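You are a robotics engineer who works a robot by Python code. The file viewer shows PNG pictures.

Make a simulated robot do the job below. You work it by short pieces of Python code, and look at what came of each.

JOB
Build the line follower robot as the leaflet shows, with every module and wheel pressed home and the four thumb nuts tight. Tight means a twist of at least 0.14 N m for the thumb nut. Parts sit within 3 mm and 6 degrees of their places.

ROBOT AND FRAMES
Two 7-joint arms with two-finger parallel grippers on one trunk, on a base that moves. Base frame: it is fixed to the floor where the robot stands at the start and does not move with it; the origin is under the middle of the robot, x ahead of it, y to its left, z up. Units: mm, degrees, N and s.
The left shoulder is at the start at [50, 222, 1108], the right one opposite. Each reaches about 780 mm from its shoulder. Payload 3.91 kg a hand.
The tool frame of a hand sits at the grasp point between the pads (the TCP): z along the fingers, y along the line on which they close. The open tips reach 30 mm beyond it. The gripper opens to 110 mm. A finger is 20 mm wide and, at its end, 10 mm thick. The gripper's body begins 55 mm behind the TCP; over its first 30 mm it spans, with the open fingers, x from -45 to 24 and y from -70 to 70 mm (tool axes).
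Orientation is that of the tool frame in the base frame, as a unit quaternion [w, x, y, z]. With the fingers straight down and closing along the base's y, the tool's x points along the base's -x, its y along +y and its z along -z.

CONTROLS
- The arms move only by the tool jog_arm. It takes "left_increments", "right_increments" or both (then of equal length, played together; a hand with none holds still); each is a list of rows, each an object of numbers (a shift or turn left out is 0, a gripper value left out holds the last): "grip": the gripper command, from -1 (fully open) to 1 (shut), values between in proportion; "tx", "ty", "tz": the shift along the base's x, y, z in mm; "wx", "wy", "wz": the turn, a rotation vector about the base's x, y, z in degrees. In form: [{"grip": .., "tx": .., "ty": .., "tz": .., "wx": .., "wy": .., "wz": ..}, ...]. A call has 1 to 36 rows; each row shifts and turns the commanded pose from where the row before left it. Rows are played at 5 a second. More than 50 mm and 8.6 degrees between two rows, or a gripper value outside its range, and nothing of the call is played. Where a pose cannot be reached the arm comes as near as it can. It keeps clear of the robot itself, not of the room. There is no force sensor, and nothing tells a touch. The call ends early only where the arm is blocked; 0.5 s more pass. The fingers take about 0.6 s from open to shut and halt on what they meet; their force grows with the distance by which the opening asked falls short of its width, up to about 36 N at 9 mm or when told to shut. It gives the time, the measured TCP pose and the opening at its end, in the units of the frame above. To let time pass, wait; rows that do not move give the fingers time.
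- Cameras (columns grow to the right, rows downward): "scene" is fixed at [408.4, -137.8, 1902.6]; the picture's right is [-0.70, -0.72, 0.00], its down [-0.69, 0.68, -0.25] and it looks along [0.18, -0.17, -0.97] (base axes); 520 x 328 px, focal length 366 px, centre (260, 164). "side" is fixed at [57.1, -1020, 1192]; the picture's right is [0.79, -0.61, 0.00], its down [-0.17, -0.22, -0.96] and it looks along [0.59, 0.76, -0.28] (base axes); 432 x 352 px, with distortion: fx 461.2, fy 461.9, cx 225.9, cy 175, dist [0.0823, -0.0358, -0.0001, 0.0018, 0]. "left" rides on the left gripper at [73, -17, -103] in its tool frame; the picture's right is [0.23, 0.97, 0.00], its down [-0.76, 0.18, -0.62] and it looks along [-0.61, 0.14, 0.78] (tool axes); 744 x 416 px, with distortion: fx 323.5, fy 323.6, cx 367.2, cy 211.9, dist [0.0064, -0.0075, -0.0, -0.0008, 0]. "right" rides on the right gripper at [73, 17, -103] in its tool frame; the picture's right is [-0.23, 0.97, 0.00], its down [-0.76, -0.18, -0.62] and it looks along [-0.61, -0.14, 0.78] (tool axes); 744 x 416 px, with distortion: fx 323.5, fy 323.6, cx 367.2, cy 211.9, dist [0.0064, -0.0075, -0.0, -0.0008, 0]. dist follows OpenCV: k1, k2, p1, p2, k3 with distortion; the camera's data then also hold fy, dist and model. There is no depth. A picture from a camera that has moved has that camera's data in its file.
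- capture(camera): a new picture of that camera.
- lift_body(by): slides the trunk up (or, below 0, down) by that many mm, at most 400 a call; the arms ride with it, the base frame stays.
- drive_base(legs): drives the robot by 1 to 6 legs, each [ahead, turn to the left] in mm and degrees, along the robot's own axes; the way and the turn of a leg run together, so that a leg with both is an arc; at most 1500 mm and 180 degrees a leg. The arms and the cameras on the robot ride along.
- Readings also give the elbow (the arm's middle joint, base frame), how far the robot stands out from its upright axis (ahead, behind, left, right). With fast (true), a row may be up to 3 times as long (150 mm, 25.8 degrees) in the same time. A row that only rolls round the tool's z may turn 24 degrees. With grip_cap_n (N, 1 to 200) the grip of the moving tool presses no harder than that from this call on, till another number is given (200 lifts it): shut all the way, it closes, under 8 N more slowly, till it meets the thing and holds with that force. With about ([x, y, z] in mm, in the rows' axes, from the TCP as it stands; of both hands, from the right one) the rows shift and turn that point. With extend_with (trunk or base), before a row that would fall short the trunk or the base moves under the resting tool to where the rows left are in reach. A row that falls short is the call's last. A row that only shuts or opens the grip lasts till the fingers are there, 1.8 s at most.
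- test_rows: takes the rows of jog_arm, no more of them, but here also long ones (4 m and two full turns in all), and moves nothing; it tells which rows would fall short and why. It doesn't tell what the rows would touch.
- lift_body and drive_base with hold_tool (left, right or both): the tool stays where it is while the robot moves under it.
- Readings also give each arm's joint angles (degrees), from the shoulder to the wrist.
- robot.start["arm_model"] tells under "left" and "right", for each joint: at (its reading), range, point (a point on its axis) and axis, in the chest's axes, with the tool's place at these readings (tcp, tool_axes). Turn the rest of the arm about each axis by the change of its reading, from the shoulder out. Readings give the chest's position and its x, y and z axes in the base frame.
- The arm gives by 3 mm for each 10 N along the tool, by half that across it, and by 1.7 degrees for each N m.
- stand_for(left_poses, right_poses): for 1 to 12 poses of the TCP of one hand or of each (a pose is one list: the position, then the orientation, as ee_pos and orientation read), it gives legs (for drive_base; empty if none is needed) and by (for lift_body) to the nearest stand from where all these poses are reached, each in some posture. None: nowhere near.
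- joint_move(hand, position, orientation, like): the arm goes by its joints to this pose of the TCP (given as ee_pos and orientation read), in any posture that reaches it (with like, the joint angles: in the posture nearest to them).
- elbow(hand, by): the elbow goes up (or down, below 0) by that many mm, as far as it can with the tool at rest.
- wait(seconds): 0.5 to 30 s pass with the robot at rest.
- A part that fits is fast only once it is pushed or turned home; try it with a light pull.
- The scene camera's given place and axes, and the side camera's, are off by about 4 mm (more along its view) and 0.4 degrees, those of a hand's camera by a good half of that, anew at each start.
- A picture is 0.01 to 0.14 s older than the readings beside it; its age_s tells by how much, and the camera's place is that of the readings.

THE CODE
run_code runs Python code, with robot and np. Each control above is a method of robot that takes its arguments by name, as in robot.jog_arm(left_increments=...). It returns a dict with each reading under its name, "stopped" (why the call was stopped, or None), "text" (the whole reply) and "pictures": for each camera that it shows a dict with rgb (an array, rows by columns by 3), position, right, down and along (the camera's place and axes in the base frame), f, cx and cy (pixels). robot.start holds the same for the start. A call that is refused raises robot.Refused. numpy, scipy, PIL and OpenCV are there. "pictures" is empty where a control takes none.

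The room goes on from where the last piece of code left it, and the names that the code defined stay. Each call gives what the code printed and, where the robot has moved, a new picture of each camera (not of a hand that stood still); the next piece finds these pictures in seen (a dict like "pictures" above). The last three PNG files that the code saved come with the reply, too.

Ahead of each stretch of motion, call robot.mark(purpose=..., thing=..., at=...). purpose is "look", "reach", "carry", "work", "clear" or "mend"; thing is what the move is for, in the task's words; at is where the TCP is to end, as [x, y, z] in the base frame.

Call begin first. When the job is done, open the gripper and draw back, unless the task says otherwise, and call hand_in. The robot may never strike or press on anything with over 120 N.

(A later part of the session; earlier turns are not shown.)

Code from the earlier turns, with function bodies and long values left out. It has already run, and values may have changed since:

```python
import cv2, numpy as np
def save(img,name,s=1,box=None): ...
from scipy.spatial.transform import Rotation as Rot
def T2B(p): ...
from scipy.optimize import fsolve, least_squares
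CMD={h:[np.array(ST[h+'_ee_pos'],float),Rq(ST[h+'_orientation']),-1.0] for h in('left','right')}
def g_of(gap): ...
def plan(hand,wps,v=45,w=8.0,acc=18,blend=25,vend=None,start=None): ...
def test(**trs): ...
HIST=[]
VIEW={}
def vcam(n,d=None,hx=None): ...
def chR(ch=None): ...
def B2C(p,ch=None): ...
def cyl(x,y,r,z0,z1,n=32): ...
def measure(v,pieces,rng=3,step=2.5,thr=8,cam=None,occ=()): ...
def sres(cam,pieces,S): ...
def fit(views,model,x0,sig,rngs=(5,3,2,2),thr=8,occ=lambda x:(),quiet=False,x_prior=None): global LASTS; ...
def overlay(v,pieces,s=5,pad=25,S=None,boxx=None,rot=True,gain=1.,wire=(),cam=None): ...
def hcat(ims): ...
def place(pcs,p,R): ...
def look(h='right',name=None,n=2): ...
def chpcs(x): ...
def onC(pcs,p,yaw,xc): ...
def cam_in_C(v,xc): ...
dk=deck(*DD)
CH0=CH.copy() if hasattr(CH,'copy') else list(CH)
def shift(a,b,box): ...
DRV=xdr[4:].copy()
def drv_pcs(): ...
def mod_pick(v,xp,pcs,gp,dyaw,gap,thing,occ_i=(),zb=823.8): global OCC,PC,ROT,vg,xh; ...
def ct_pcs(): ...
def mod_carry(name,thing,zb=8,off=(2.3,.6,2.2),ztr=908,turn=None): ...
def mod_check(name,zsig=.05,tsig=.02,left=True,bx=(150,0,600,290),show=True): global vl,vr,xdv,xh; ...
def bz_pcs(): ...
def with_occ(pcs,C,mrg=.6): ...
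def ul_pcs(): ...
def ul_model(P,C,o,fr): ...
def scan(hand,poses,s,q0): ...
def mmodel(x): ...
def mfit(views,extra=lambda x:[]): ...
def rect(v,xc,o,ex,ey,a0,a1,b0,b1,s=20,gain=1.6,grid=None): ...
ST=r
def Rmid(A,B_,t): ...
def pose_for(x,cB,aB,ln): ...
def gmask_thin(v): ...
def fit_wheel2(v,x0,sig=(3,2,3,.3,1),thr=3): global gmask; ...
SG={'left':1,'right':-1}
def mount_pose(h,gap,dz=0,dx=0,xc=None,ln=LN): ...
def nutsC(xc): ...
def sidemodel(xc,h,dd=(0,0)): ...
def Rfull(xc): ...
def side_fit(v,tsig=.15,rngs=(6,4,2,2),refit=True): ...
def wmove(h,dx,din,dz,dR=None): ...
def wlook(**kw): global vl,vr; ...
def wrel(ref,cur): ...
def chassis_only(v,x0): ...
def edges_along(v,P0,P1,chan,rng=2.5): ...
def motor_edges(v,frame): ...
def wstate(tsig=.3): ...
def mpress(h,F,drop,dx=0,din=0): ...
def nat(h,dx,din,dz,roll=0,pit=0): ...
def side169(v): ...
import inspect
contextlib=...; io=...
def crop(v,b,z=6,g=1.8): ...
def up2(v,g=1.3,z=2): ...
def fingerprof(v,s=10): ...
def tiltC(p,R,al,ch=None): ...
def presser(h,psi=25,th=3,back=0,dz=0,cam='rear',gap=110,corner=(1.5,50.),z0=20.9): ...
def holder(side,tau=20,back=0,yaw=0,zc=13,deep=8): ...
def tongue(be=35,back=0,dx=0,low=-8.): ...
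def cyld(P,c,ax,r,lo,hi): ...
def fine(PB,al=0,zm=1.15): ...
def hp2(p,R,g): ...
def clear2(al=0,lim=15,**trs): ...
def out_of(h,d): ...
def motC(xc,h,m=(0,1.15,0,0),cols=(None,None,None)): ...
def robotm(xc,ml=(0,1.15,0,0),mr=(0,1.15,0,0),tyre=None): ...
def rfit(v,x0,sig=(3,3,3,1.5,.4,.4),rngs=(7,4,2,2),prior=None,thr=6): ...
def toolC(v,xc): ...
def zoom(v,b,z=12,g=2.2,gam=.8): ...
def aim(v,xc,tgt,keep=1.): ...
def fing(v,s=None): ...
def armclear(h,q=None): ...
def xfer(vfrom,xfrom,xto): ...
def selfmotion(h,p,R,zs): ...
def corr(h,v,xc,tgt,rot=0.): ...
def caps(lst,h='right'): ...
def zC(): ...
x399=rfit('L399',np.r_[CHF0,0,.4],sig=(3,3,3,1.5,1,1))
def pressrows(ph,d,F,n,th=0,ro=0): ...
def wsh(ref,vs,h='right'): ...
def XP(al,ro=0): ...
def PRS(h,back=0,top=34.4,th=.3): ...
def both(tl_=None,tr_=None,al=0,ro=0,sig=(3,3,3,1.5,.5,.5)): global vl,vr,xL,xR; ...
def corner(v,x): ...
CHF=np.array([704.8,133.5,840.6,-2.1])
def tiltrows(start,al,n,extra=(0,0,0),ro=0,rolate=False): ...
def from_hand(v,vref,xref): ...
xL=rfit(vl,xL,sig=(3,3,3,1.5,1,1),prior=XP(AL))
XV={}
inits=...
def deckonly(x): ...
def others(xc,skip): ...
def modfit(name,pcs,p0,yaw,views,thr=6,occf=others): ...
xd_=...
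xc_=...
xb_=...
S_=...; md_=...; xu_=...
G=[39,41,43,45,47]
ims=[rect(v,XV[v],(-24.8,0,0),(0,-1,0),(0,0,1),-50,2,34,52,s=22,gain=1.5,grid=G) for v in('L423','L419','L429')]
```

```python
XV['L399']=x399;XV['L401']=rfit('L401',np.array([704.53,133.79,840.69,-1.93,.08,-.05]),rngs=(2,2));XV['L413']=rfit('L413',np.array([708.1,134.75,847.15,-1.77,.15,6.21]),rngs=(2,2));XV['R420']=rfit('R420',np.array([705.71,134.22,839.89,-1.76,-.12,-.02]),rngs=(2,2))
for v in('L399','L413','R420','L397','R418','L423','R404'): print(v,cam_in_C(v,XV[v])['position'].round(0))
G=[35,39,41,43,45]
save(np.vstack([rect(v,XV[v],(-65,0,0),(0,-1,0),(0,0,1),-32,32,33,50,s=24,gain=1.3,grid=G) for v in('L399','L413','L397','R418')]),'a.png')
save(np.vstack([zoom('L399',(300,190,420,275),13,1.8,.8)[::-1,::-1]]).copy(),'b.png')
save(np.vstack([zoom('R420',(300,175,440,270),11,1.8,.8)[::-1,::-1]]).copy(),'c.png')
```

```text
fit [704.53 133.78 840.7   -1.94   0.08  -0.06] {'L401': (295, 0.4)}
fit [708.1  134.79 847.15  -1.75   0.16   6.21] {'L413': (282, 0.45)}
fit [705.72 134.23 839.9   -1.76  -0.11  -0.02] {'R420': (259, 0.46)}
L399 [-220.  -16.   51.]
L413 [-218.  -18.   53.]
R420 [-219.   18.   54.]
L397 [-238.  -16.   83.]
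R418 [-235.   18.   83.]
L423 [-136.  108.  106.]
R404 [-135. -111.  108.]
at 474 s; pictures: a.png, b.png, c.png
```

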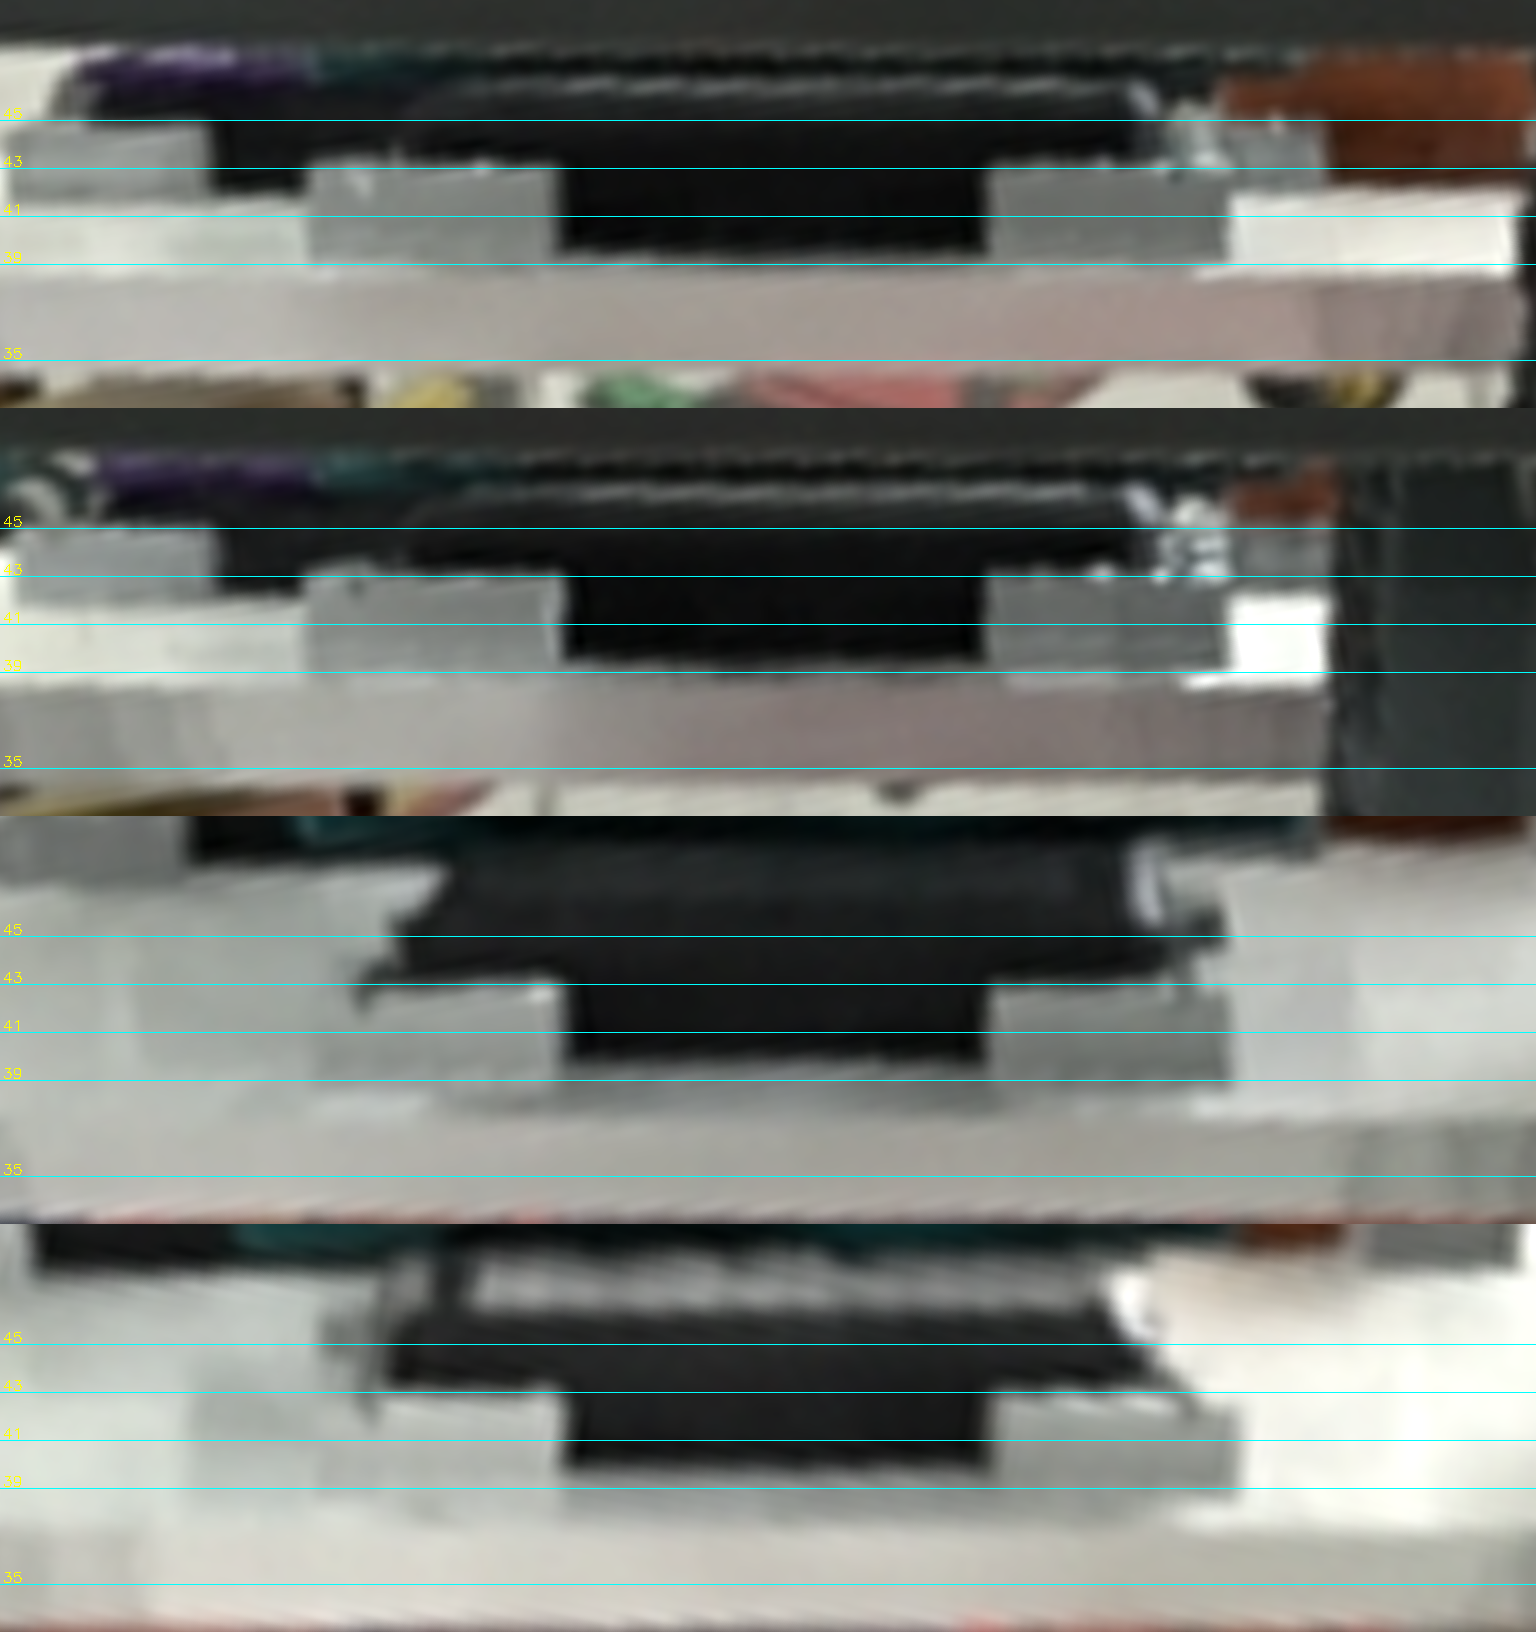

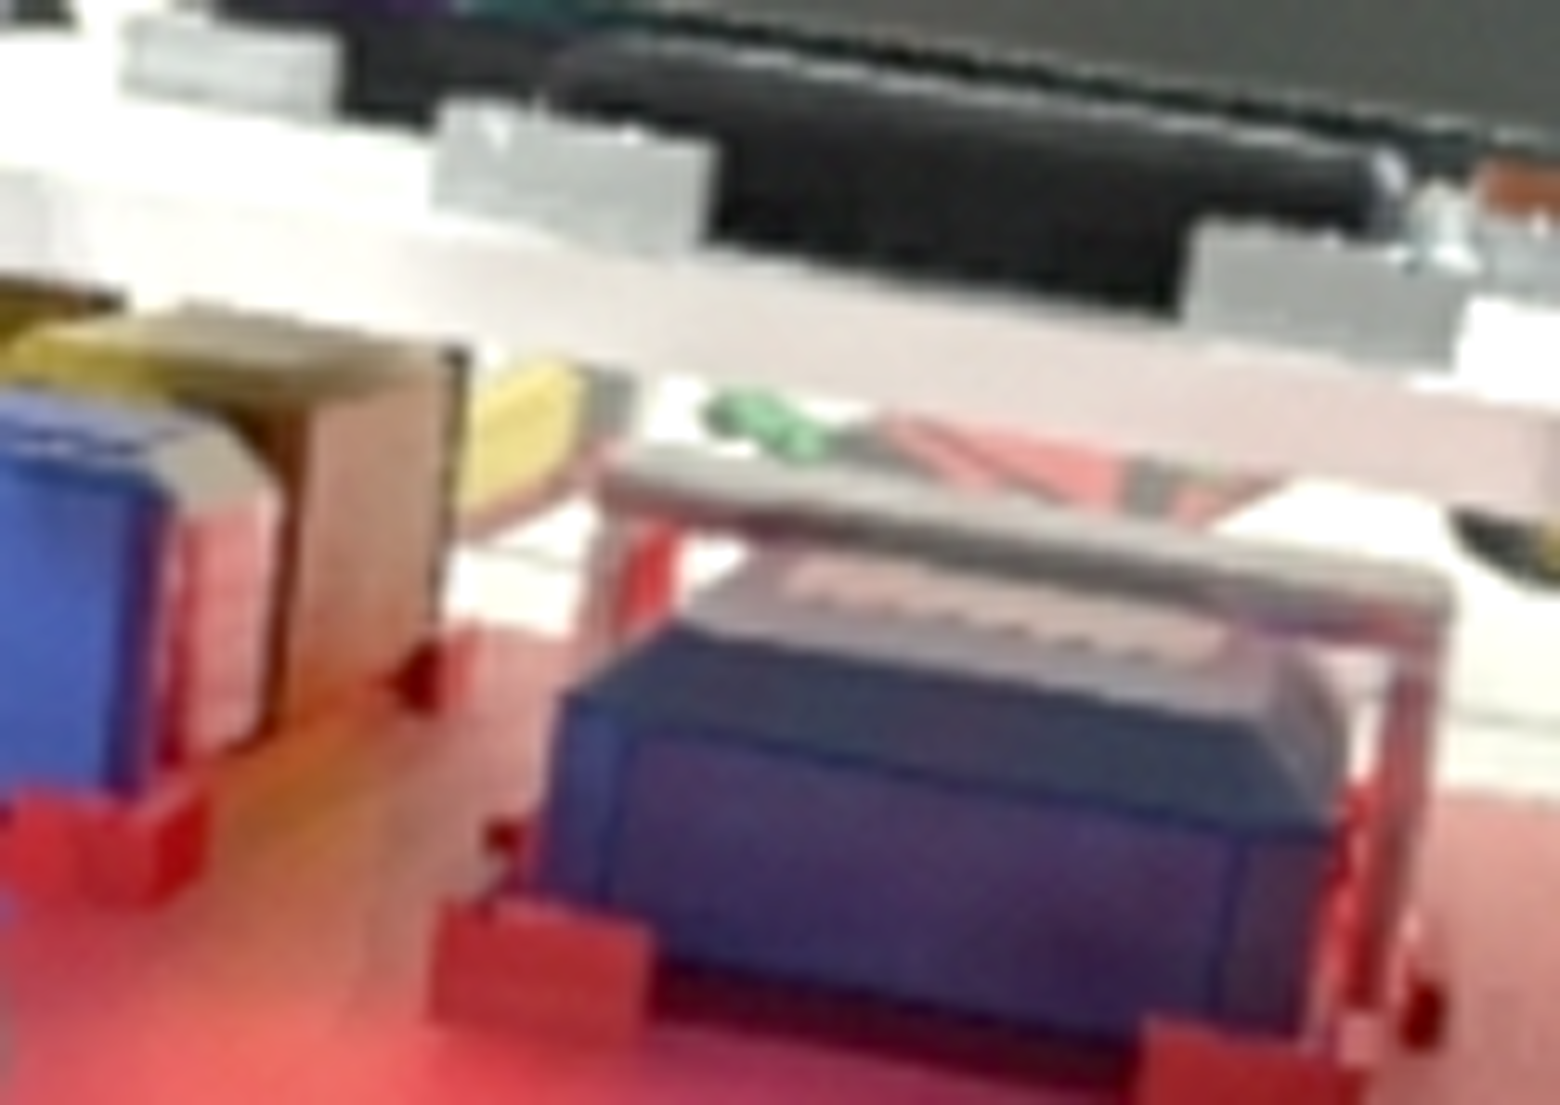

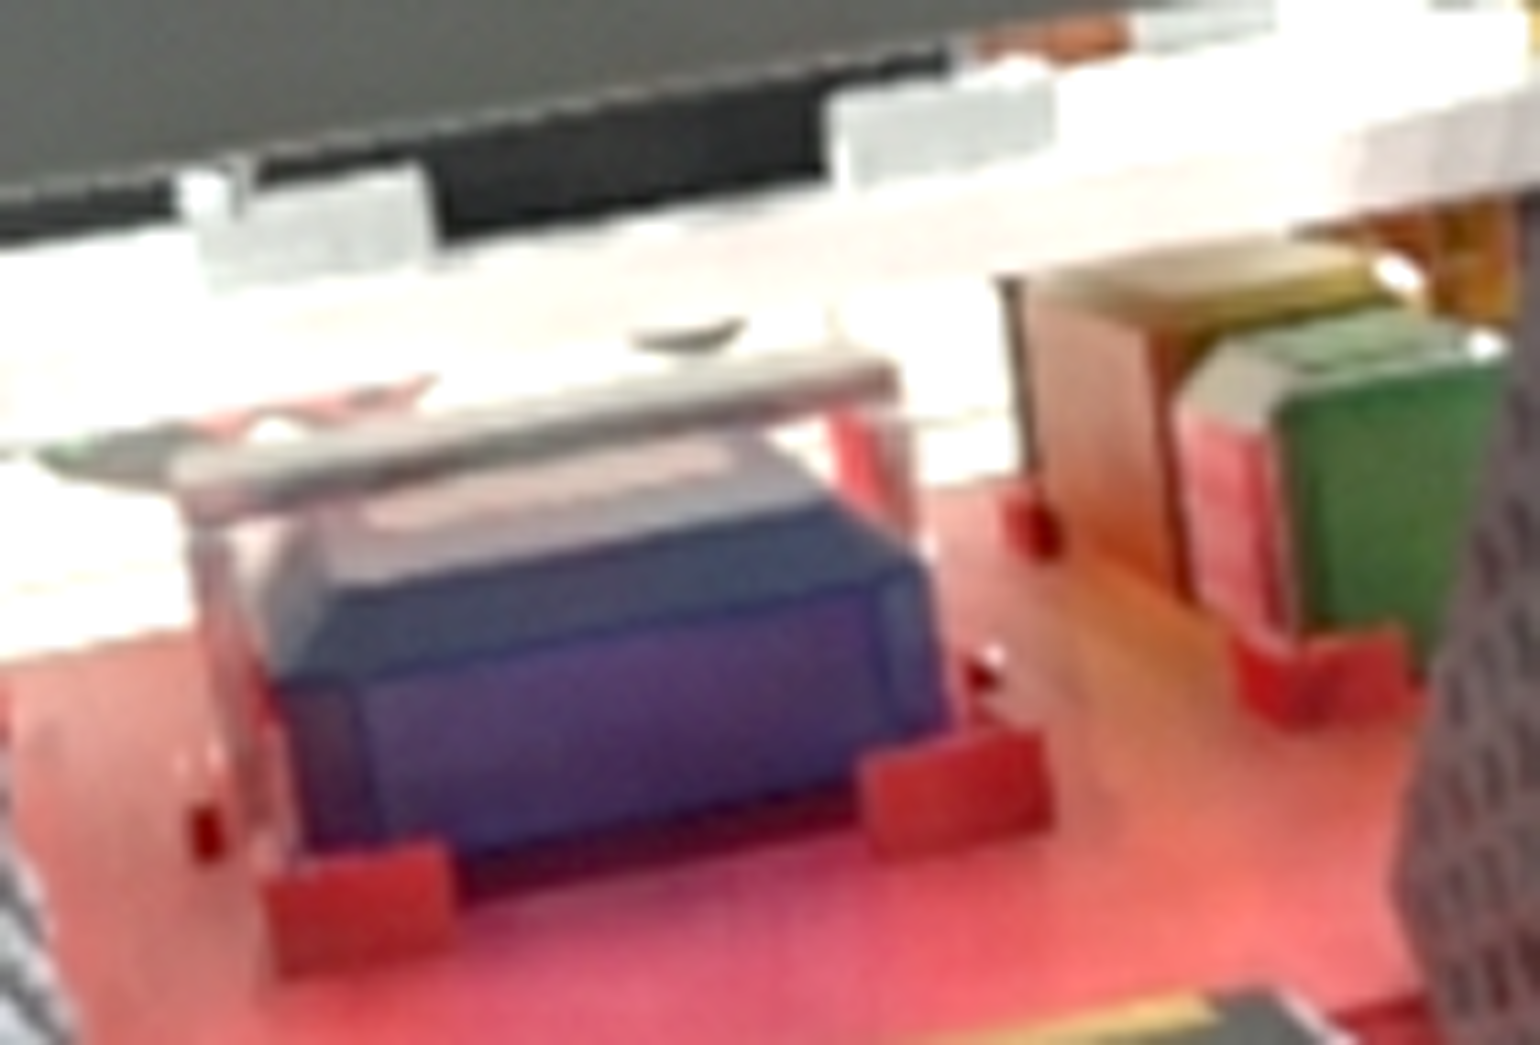

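```python
G=[0,5,19,21,23,25]
save(np.vstack([rect(v,XV[v],(-8,0,0),(0,-1,0),(0,0,1),-32,32,-3,29,s=20,gain=1.8,grid=G) for v in('L399','R420')]),'a.png')
print([(k,B2C(VIEW[k]['P']).round(0).tolist(),round(VIEW[k]['gap'] or 0)) for k in VIEW if VIEW[k]['h']=='right' and k[0]=='R' and k[1:].isdigit() and int(k[1:])>=300 and int(k[1:])<=350])
print([(k,B2C(VIEW[k]['P']).round(0).tolist(),round(VIEW[k]['gap'] or 0)) for k in VIEW if VIEW[k]['h']=='right' and k[0]=='R' and k[1:].isdigit() and int(k[1:])<=80])
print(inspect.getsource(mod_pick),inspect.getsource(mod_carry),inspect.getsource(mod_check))
for i in range(131,138): print(i,chR().T@HIST[i][0]['right'][1],HIST[i][1]['right_joint angles'])
```

```text
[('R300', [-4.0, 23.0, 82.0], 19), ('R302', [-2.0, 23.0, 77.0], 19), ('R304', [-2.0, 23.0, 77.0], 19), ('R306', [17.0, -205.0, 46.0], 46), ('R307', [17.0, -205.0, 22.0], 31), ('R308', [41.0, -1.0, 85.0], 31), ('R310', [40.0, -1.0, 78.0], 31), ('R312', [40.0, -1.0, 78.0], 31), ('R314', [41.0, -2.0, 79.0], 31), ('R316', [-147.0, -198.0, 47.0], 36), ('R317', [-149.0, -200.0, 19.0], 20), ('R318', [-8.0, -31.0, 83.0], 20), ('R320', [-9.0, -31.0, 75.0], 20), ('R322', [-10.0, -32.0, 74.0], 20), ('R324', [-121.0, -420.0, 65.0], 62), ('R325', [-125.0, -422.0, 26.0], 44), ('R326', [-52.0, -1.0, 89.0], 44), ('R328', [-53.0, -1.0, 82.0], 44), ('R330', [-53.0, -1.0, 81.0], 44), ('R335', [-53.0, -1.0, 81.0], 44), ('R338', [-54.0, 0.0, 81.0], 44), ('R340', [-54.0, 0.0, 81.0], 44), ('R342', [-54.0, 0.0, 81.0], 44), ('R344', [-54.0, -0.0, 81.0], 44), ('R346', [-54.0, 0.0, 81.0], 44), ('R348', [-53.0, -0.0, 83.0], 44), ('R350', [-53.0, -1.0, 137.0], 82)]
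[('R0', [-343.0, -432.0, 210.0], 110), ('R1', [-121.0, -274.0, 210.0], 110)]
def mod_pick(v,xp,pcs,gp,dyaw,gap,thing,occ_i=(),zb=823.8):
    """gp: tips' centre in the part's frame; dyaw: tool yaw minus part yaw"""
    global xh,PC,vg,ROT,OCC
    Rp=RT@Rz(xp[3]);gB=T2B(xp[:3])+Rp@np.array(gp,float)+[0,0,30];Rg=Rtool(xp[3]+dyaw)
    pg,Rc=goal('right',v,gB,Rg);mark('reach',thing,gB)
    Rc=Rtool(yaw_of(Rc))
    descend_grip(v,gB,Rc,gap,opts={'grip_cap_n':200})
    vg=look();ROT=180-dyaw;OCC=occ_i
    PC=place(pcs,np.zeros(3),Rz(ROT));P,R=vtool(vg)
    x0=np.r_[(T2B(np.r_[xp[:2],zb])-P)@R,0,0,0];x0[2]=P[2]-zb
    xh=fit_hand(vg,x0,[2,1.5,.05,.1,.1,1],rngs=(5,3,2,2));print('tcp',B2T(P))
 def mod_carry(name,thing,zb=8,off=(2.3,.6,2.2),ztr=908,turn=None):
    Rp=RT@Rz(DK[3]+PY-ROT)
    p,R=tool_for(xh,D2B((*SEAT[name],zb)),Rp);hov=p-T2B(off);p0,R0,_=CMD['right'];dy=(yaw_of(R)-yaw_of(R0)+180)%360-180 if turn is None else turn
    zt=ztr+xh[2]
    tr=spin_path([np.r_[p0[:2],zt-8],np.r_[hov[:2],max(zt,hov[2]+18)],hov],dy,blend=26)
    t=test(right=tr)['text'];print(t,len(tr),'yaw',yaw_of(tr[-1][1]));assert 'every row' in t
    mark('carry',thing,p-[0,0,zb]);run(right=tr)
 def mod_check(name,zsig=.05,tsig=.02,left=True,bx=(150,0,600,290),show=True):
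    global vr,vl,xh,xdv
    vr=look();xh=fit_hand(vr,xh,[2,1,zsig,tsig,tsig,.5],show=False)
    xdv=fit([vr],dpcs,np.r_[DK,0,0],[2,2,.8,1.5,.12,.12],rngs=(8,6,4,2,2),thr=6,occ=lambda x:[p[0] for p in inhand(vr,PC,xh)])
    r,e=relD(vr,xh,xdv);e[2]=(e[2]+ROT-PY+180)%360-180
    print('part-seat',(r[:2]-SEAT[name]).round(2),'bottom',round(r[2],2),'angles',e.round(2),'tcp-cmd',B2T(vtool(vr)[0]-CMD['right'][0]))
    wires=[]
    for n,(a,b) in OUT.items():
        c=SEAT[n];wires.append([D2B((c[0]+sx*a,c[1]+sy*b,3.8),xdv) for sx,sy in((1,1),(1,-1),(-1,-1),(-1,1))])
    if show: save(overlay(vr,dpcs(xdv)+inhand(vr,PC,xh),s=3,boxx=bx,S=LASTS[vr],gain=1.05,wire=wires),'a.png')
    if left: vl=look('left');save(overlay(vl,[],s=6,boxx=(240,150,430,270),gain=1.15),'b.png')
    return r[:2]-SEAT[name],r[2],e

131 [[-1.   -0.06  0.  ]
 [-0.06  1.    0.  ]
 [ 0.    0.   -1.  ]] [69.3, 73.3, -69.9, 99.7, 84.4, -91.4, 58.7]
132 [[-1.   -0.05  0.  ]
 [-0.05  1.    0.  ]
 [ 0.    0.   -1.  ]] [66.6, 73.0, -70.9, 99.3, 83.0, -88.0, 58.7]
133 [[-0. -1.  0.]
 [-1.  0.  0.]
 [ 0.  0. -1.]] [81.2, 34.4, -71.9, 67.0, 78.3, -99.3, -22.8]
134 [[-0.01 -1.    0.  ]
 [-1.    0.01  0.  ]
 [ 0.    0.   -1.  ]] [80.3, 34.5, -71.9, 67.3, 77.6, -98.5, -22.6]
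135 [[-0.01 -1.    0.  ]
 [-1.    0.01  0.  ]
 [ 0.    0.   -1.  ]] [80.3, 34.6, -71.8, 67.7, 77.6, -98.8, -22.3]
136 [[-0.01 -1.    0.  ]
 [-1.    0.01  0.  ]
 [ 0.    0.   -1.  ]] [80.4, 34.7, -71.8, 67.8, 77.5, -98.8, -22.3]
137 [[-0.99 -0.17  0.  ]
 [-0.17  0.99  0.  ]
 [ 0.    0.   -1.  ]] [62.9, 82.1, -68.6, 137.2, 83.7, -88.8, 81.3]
at 474 s; pictures: a.png
```

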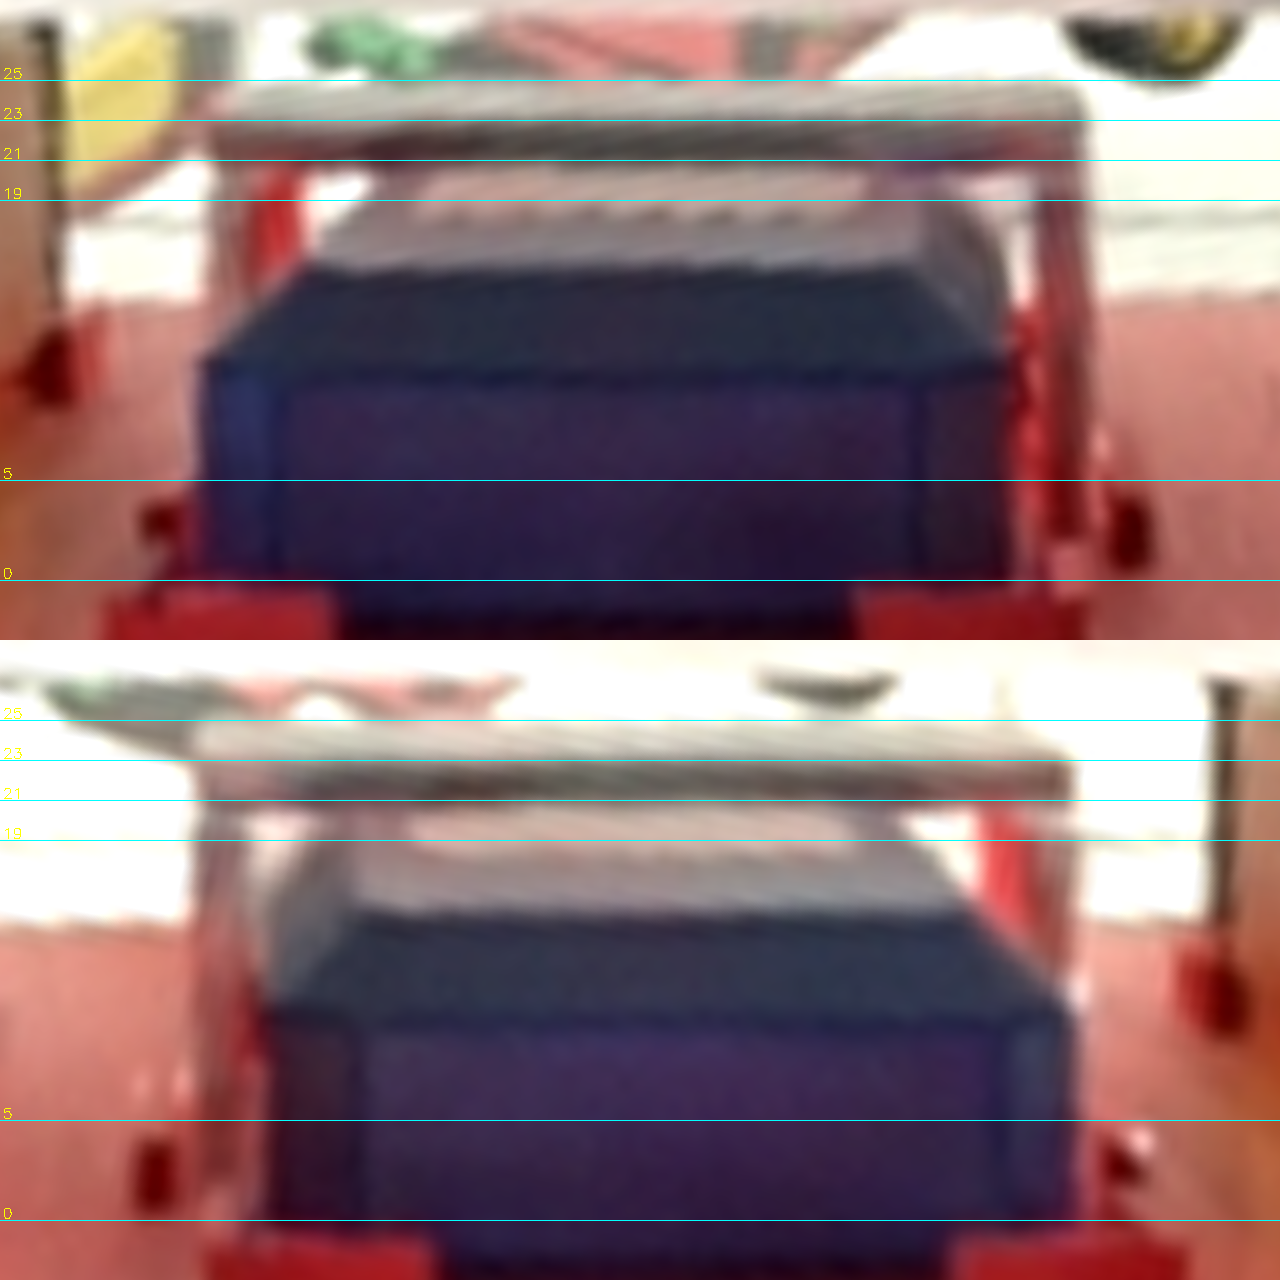

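```python
for i in(131,134,146,153,160): print(i,HIST[i][1]['robot x, y, heading'],HIST[i][1]['chest position'])
for a,b in(('R310','R312'),('R312','R314'),('R310','R314')):
    print(a,b,{k:[round(float(q),2) for q in shift(a,b,bx)] for k,bx in dict(part=(330,110,420,170),nutA=(200,60,300,140),nutB=(470,30,580,120)).items()})
save(np.vstack([zoom(v,(170,0,600,250),3,1.2,1.) for v in('R310','R314')]),'a.png')
def ctl(cam='left',dz=0,lean=0,c=(40.2,-.35)):
    s=1 if cam=='left' else -1;R=np.c_[[0,s,0],[s,0,0],[0,0,-1.]];R=Rot.from_rotvec([-lean,0,0],degrees=True).as_matrix()@R
    return np.array([c[0],c[1],47.6+dz])-30*R[:,2],R
for du in(0,-20,-35,-45):
    ch=CHF+[du,0,0,0];print(du)
    scan('left',[('%s al%g'%(cm,al),*tiltC(*ctl(cm),al,ch)) for cm in('left','right') for al in(5,)],ST,[85,31,-100,51,100,-80,89])
```

```text
131 [145.5, -29.8, 20.8] [145.1, -27.8, 1101.2]
134 [145.5, -29.8, 20.8] [143.4, -28.5, 1107.1]
146 [145.5, -29.8, 20.8] [146.0, -26.8, 1104.2]
153 [145.5, -29.8, 20.8] [145.2, -27.3, 1105.6]
160 [143.2, -26.9, -10.5] [146.0, -28.4, 1110.1]
R310 R312 {'part': [-0.04, -0.12], 'nutA': [0.0, -0.06], 'nutB': [-0.17, -0.06]}
R312 R314 {'part': [0.04, 0.04], 'nutA': [-0.11, -0.16], 'nutB': [-0.03, 0.02]}
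R310 R314 {'part': [-0.02, -0.06], 'nutA': [-0.11, -0.23], 'nutB': [-0.24, -0.03]}
0
  left al5 dist 600 NO
  right al5 dist 600 NO
-20
  left al5 dist 580 ('margin 18', array([ 87.,  -2., -78.,  26.,  80., -97., -69.]), 'elbow', array([ 477.,  225., 1100.]))
  right al5 dist 580 ('margin 18', array([ 87.,  -2., -78.,  25.,  80., -97., 111.]), 'elbow', array([ 477.,  225., 1100.]))
-35
  left al5 dist 565 ('margin 25', array([  99.,    2., -120.,   39.,  121.,  -84.,  -64.]), 'elbow', array([ 475.,  249., 1150.]))
  right al5 dist 565 ('margin 25', array([  99.,    2., -120.,   39.,  121.,  -84.,  115.]), 'elbow', array([ 475.,  249., 1150.]))
-45
  left al5 dist 555 ('margin 28', array([  99.,    5., -114.,   46.,  116.,  -84.,  -60.]), 'elbow', array([ 474.,  266., 1150.]))
  right al5 dist 555 ('margin 28', array([  99.,    5., -114.,   46.,  116.,  -84.,  120.]), 'elbow', array([ 474.,  266., 1150.]))
at 474 s; pictures: a.png
```

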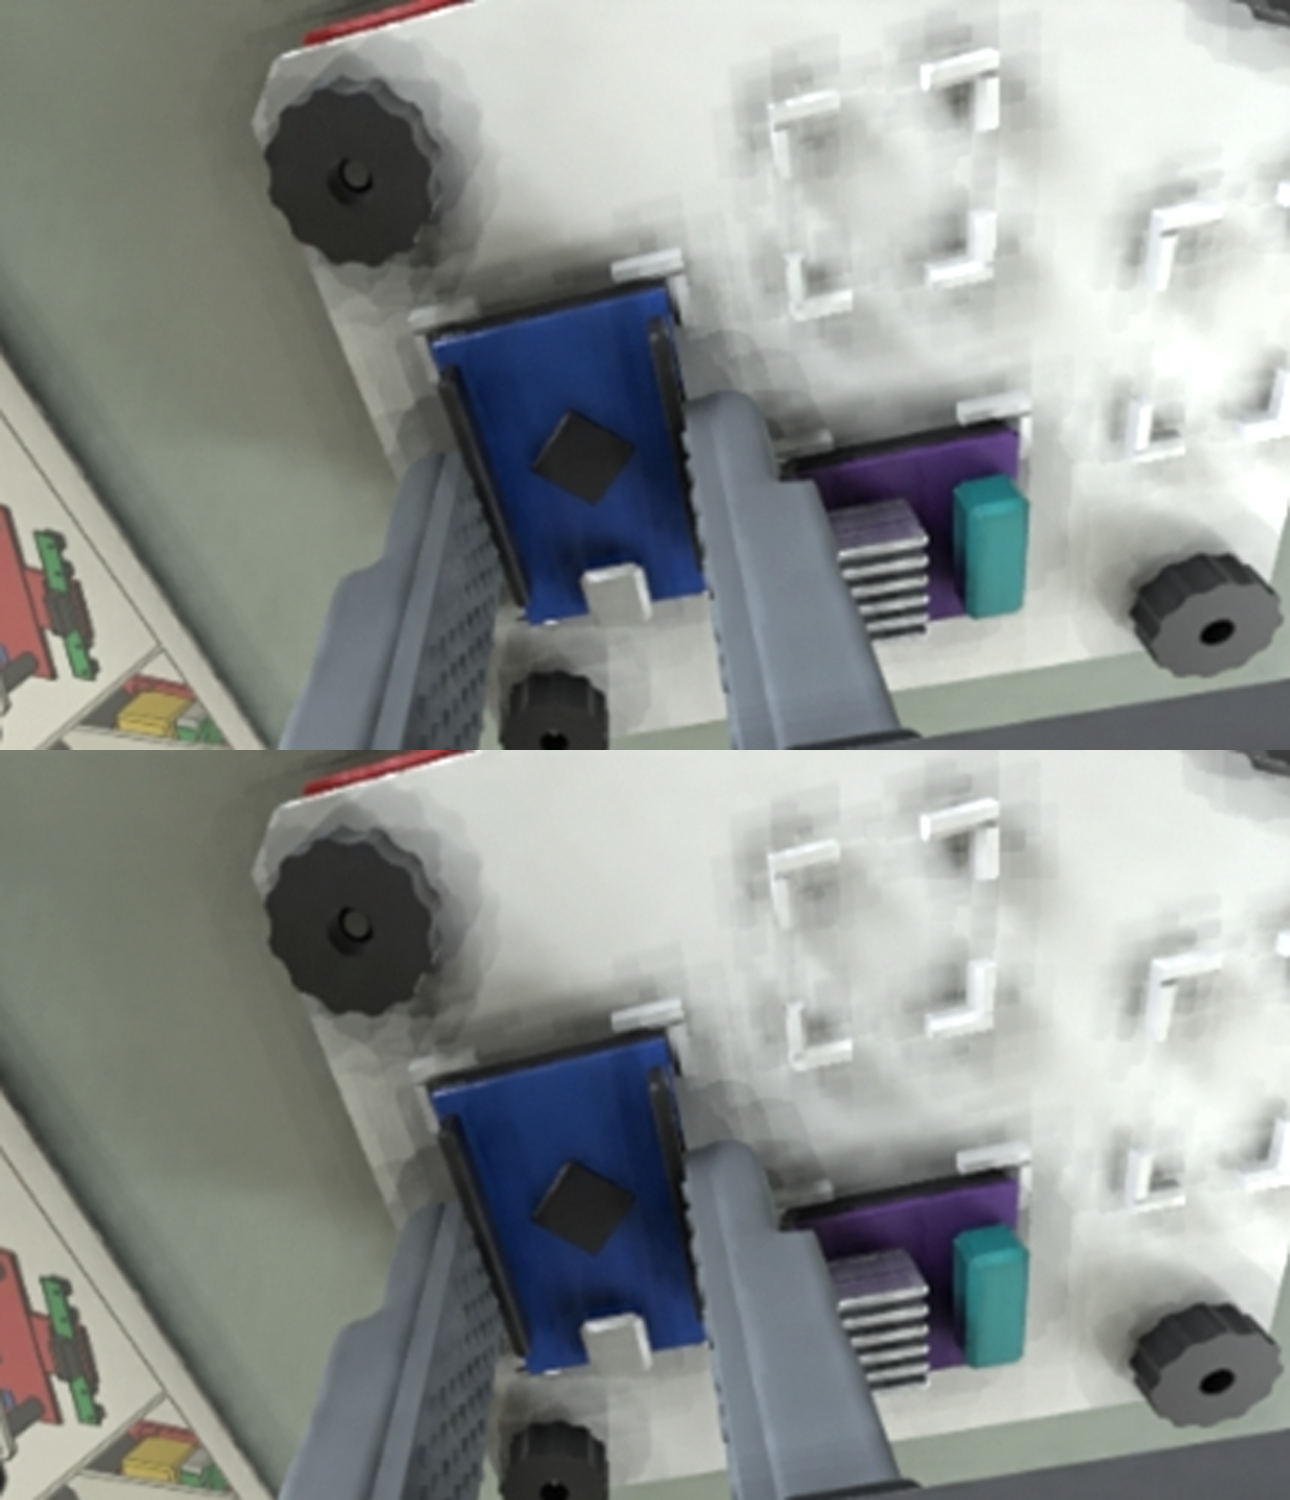

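```python
def deckfit(v,x0):
    def md(x):
        m=chpcs(x)[:2]+onC(dk[:1],(1.05,-.4,38.9),0,x)+[(p[0],'dark') for p in onC([(cyl(px,py,10.3,41.5,51,24),None) for px in(-57,59.1) for py in(-50.2,50.2)],(0,0,0),0,x)]
        return with_occ(m,vcam(v)['position'],.2)
    return fit([v],md,x0,(3,3,1.5,1.5,.2,.2),rngs=(7,4,2,2),thr=6,quiet=True)
ims=[]
for v in('R310','R314','R318','R320','R322','R326','R330','R348','R350'):
    XV[v]=deckfit(v,np.array([704.8,133.3,840.3,-1.7,0,.5]))
    print(v,XV[v].round(1),cam_in_C(v,XV[v])['position'].round(0))
    c=rect(v,XV[v],(0,0,46.1),(0,-1,0),(1,0,0),-34,34,18,62,s=8,gain=1.5)
    for y in(-26.35,25.65): cv2.line(c,(int((34-y)*8),0),(int((34-y)*8),c.shape[0]),(255,255,0),1)
    for x in(23.1,57.3): cv2.line(c,(0,int((62-x)*8)),(c.shape[1],int((62-x)*8)),(255,255,0),1)
    cv2.putText(c,v,(5,20),0,.7,(255,0,0),2);ims.append(c)
save(np.vstack([np.hstack(ims[i:i+3]) for i in(0,3,6)]),'a.png')
```

```text
R310 [705.  133.3 840.8  -1.9  -0.1   0. ] [ 22. -73. 180.]
R314 [706.4 131.4 842.1  -1.9   0.   -0.2] [ 23. -73. 181.]
R318 [705.3 132.6 841.   -1.7   0.   -0. ] [-82. -17. 185.]
R320 [705.  133.3 840.7  -1.8   0.3  -0.1] [-83. -18. 177.]
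R322 [704.3 131.9 840.3  -1.7  -0.1  -0.1] [-82. -18. 177.]
R326 [704.2 133.1 840.4  -1.7   0.1   0.9] [-127.   17.  190.]
R330 [704.3 133.4 840.   -1.7  -0.    0.9] [-128.   17.  183.]
R348 [704.2 133.3 840.2  -1.6  -0.    1.4] [-128.   17.  183.]
R350 [704.2 133.1 840.5  -1.6  -0.1   0.4] [-127.   16.  239.]
at 474 s; pictures: a.png
```

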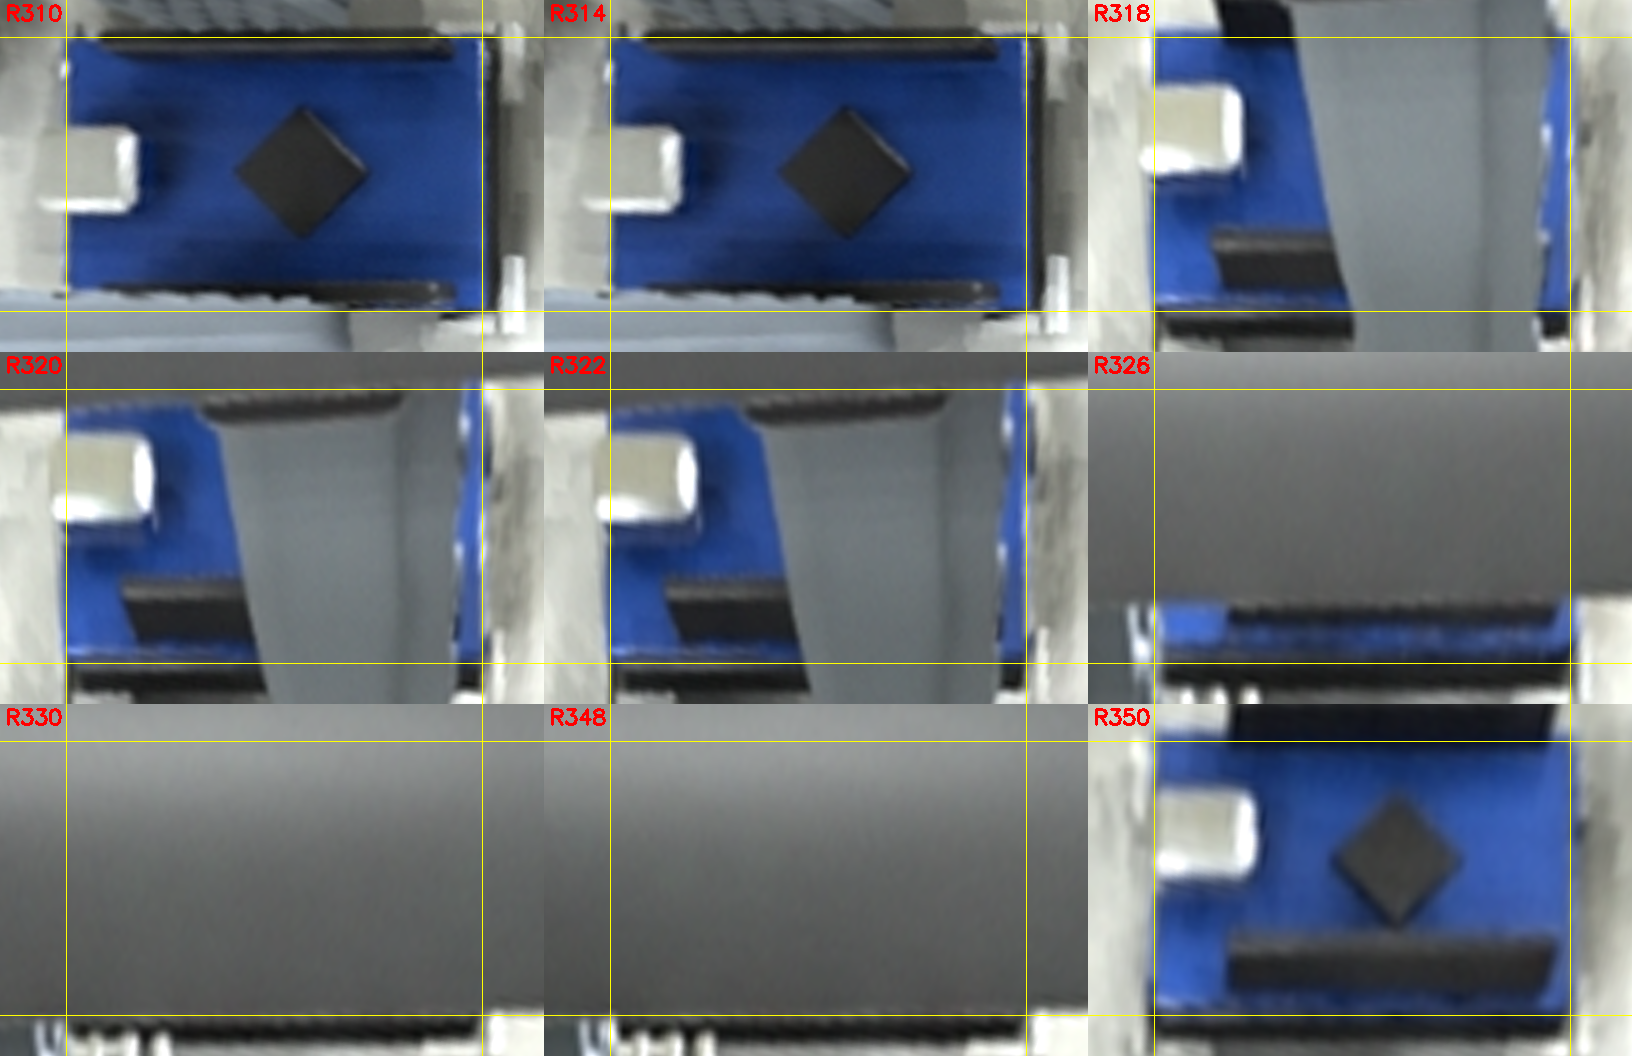

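```python
print(CH0,xL)
CHF=np.array([704.7,133.4,840.6,-2.15]);CHN_=CHF+[-35,0,0,0];AL=6.3
def ctl(dz=0,c=(40.5,-.4)):
    R=np.c_[[0,-1.,0],[-1.,0,0],[0,0,-1.]];return np.array([c[0],c[1],79.5+dz]),R
pH,RH=tiltC(*ctl(13),AL,CHN_);pH=pH-T2B([-1,2,-.5])
p0,R0_,_=CMD['left'];G42=g_of(43)
wl=[(p0-12*R0_[:,2]+[0,0,22],Rmid(R0_,RH,.12),g_of(85)),(tiltC([-15,85,145],np.eye(3),AL,CHF+[-20,0,0,0])[0],Rmid(R0_,RH,.6),G42),(pH+T2B([0,12,28]),Rmid(R0_,RH,.98),G42),(pH,RH,G42)]
tl=plan('left',wl,blend=18)
trr=[tuple(CMD['right'])]*3+plan('right',[(CMD['right'][0]+T2B([-35,0,0]),CMD['right'][1],1.)],v=8,acc=4)
print(len(tl),len(trr))
# clearance with the chassis moving along
n=max(len(tl),len(trr));TLx=tl+[tl[-1]]*(n-len(tl));TRx=trr+[trr[-1]]*(n-len(trr))
rel_=lambda T:[(t[0]-(r[0]-CMD['right'][0]),t[1],t[2]) for t,r in zip(T,TRx)]
clear2(al=AL,lim=14,left=rel_(TLx),right=rel_(TRx));print(test(left=tl,right=trr)['text'][:500])
```

```text
[704.6  133.9  840.2   -0.55] [705.6  133.06 847.91  -2.34  -0.52   6.69]
16 9
16 rows {'lF deck': (9.9, 0), 'lF mods': (0.0, 15), 'rF plate': (2.3, 15), 'rF tongue': (0.0, 0), 'rF board': (5.5, 15), 'rF conn': (1.8, 15), 'hands': (26.5, 4)}
every row is in reach
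at 474 s; pictures: scene, side
```

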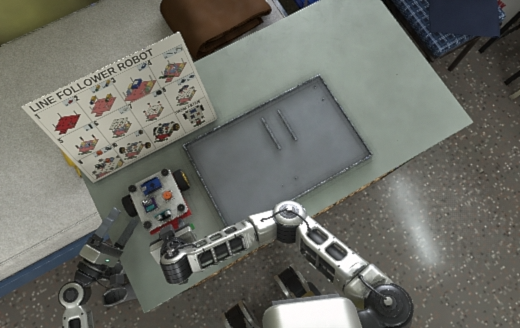

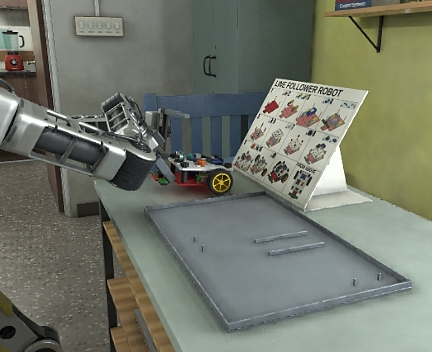

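```python
import inspect
vs=look('scene');vd=look('side');vl=look('left');vr=look('right')
print(vs,vd,vl,vr)
save(VIEW[vd]['rgb'],'a.png',3)
save(np.rot90(VIEW[vl]['rgb'],2).copy(),'b.png',2)
save(np.rot90(VIEW[vr]['rgb'],2).copy(),'c.png',2)
print(test(left=tl,right=trr)['text'][:400])
clear2(AL,left=tl,right=trr)
```

```text
S431 D432 L433 R434
every row is in reach
16 rows {'lF deck': (9.9, 0), 'lF mods': (0.0, 14), 'rF plate': (2.3, 2), 'rF tongue': (0.0, 0), 'rF board': (0.0, 4), 'rF conn': (0.0, 3), 'rF deck': (14.5, 0), 'hands': (26.5, 4)}
at 474 s; pictures: scene, side, a.png, b.png, c.png
```

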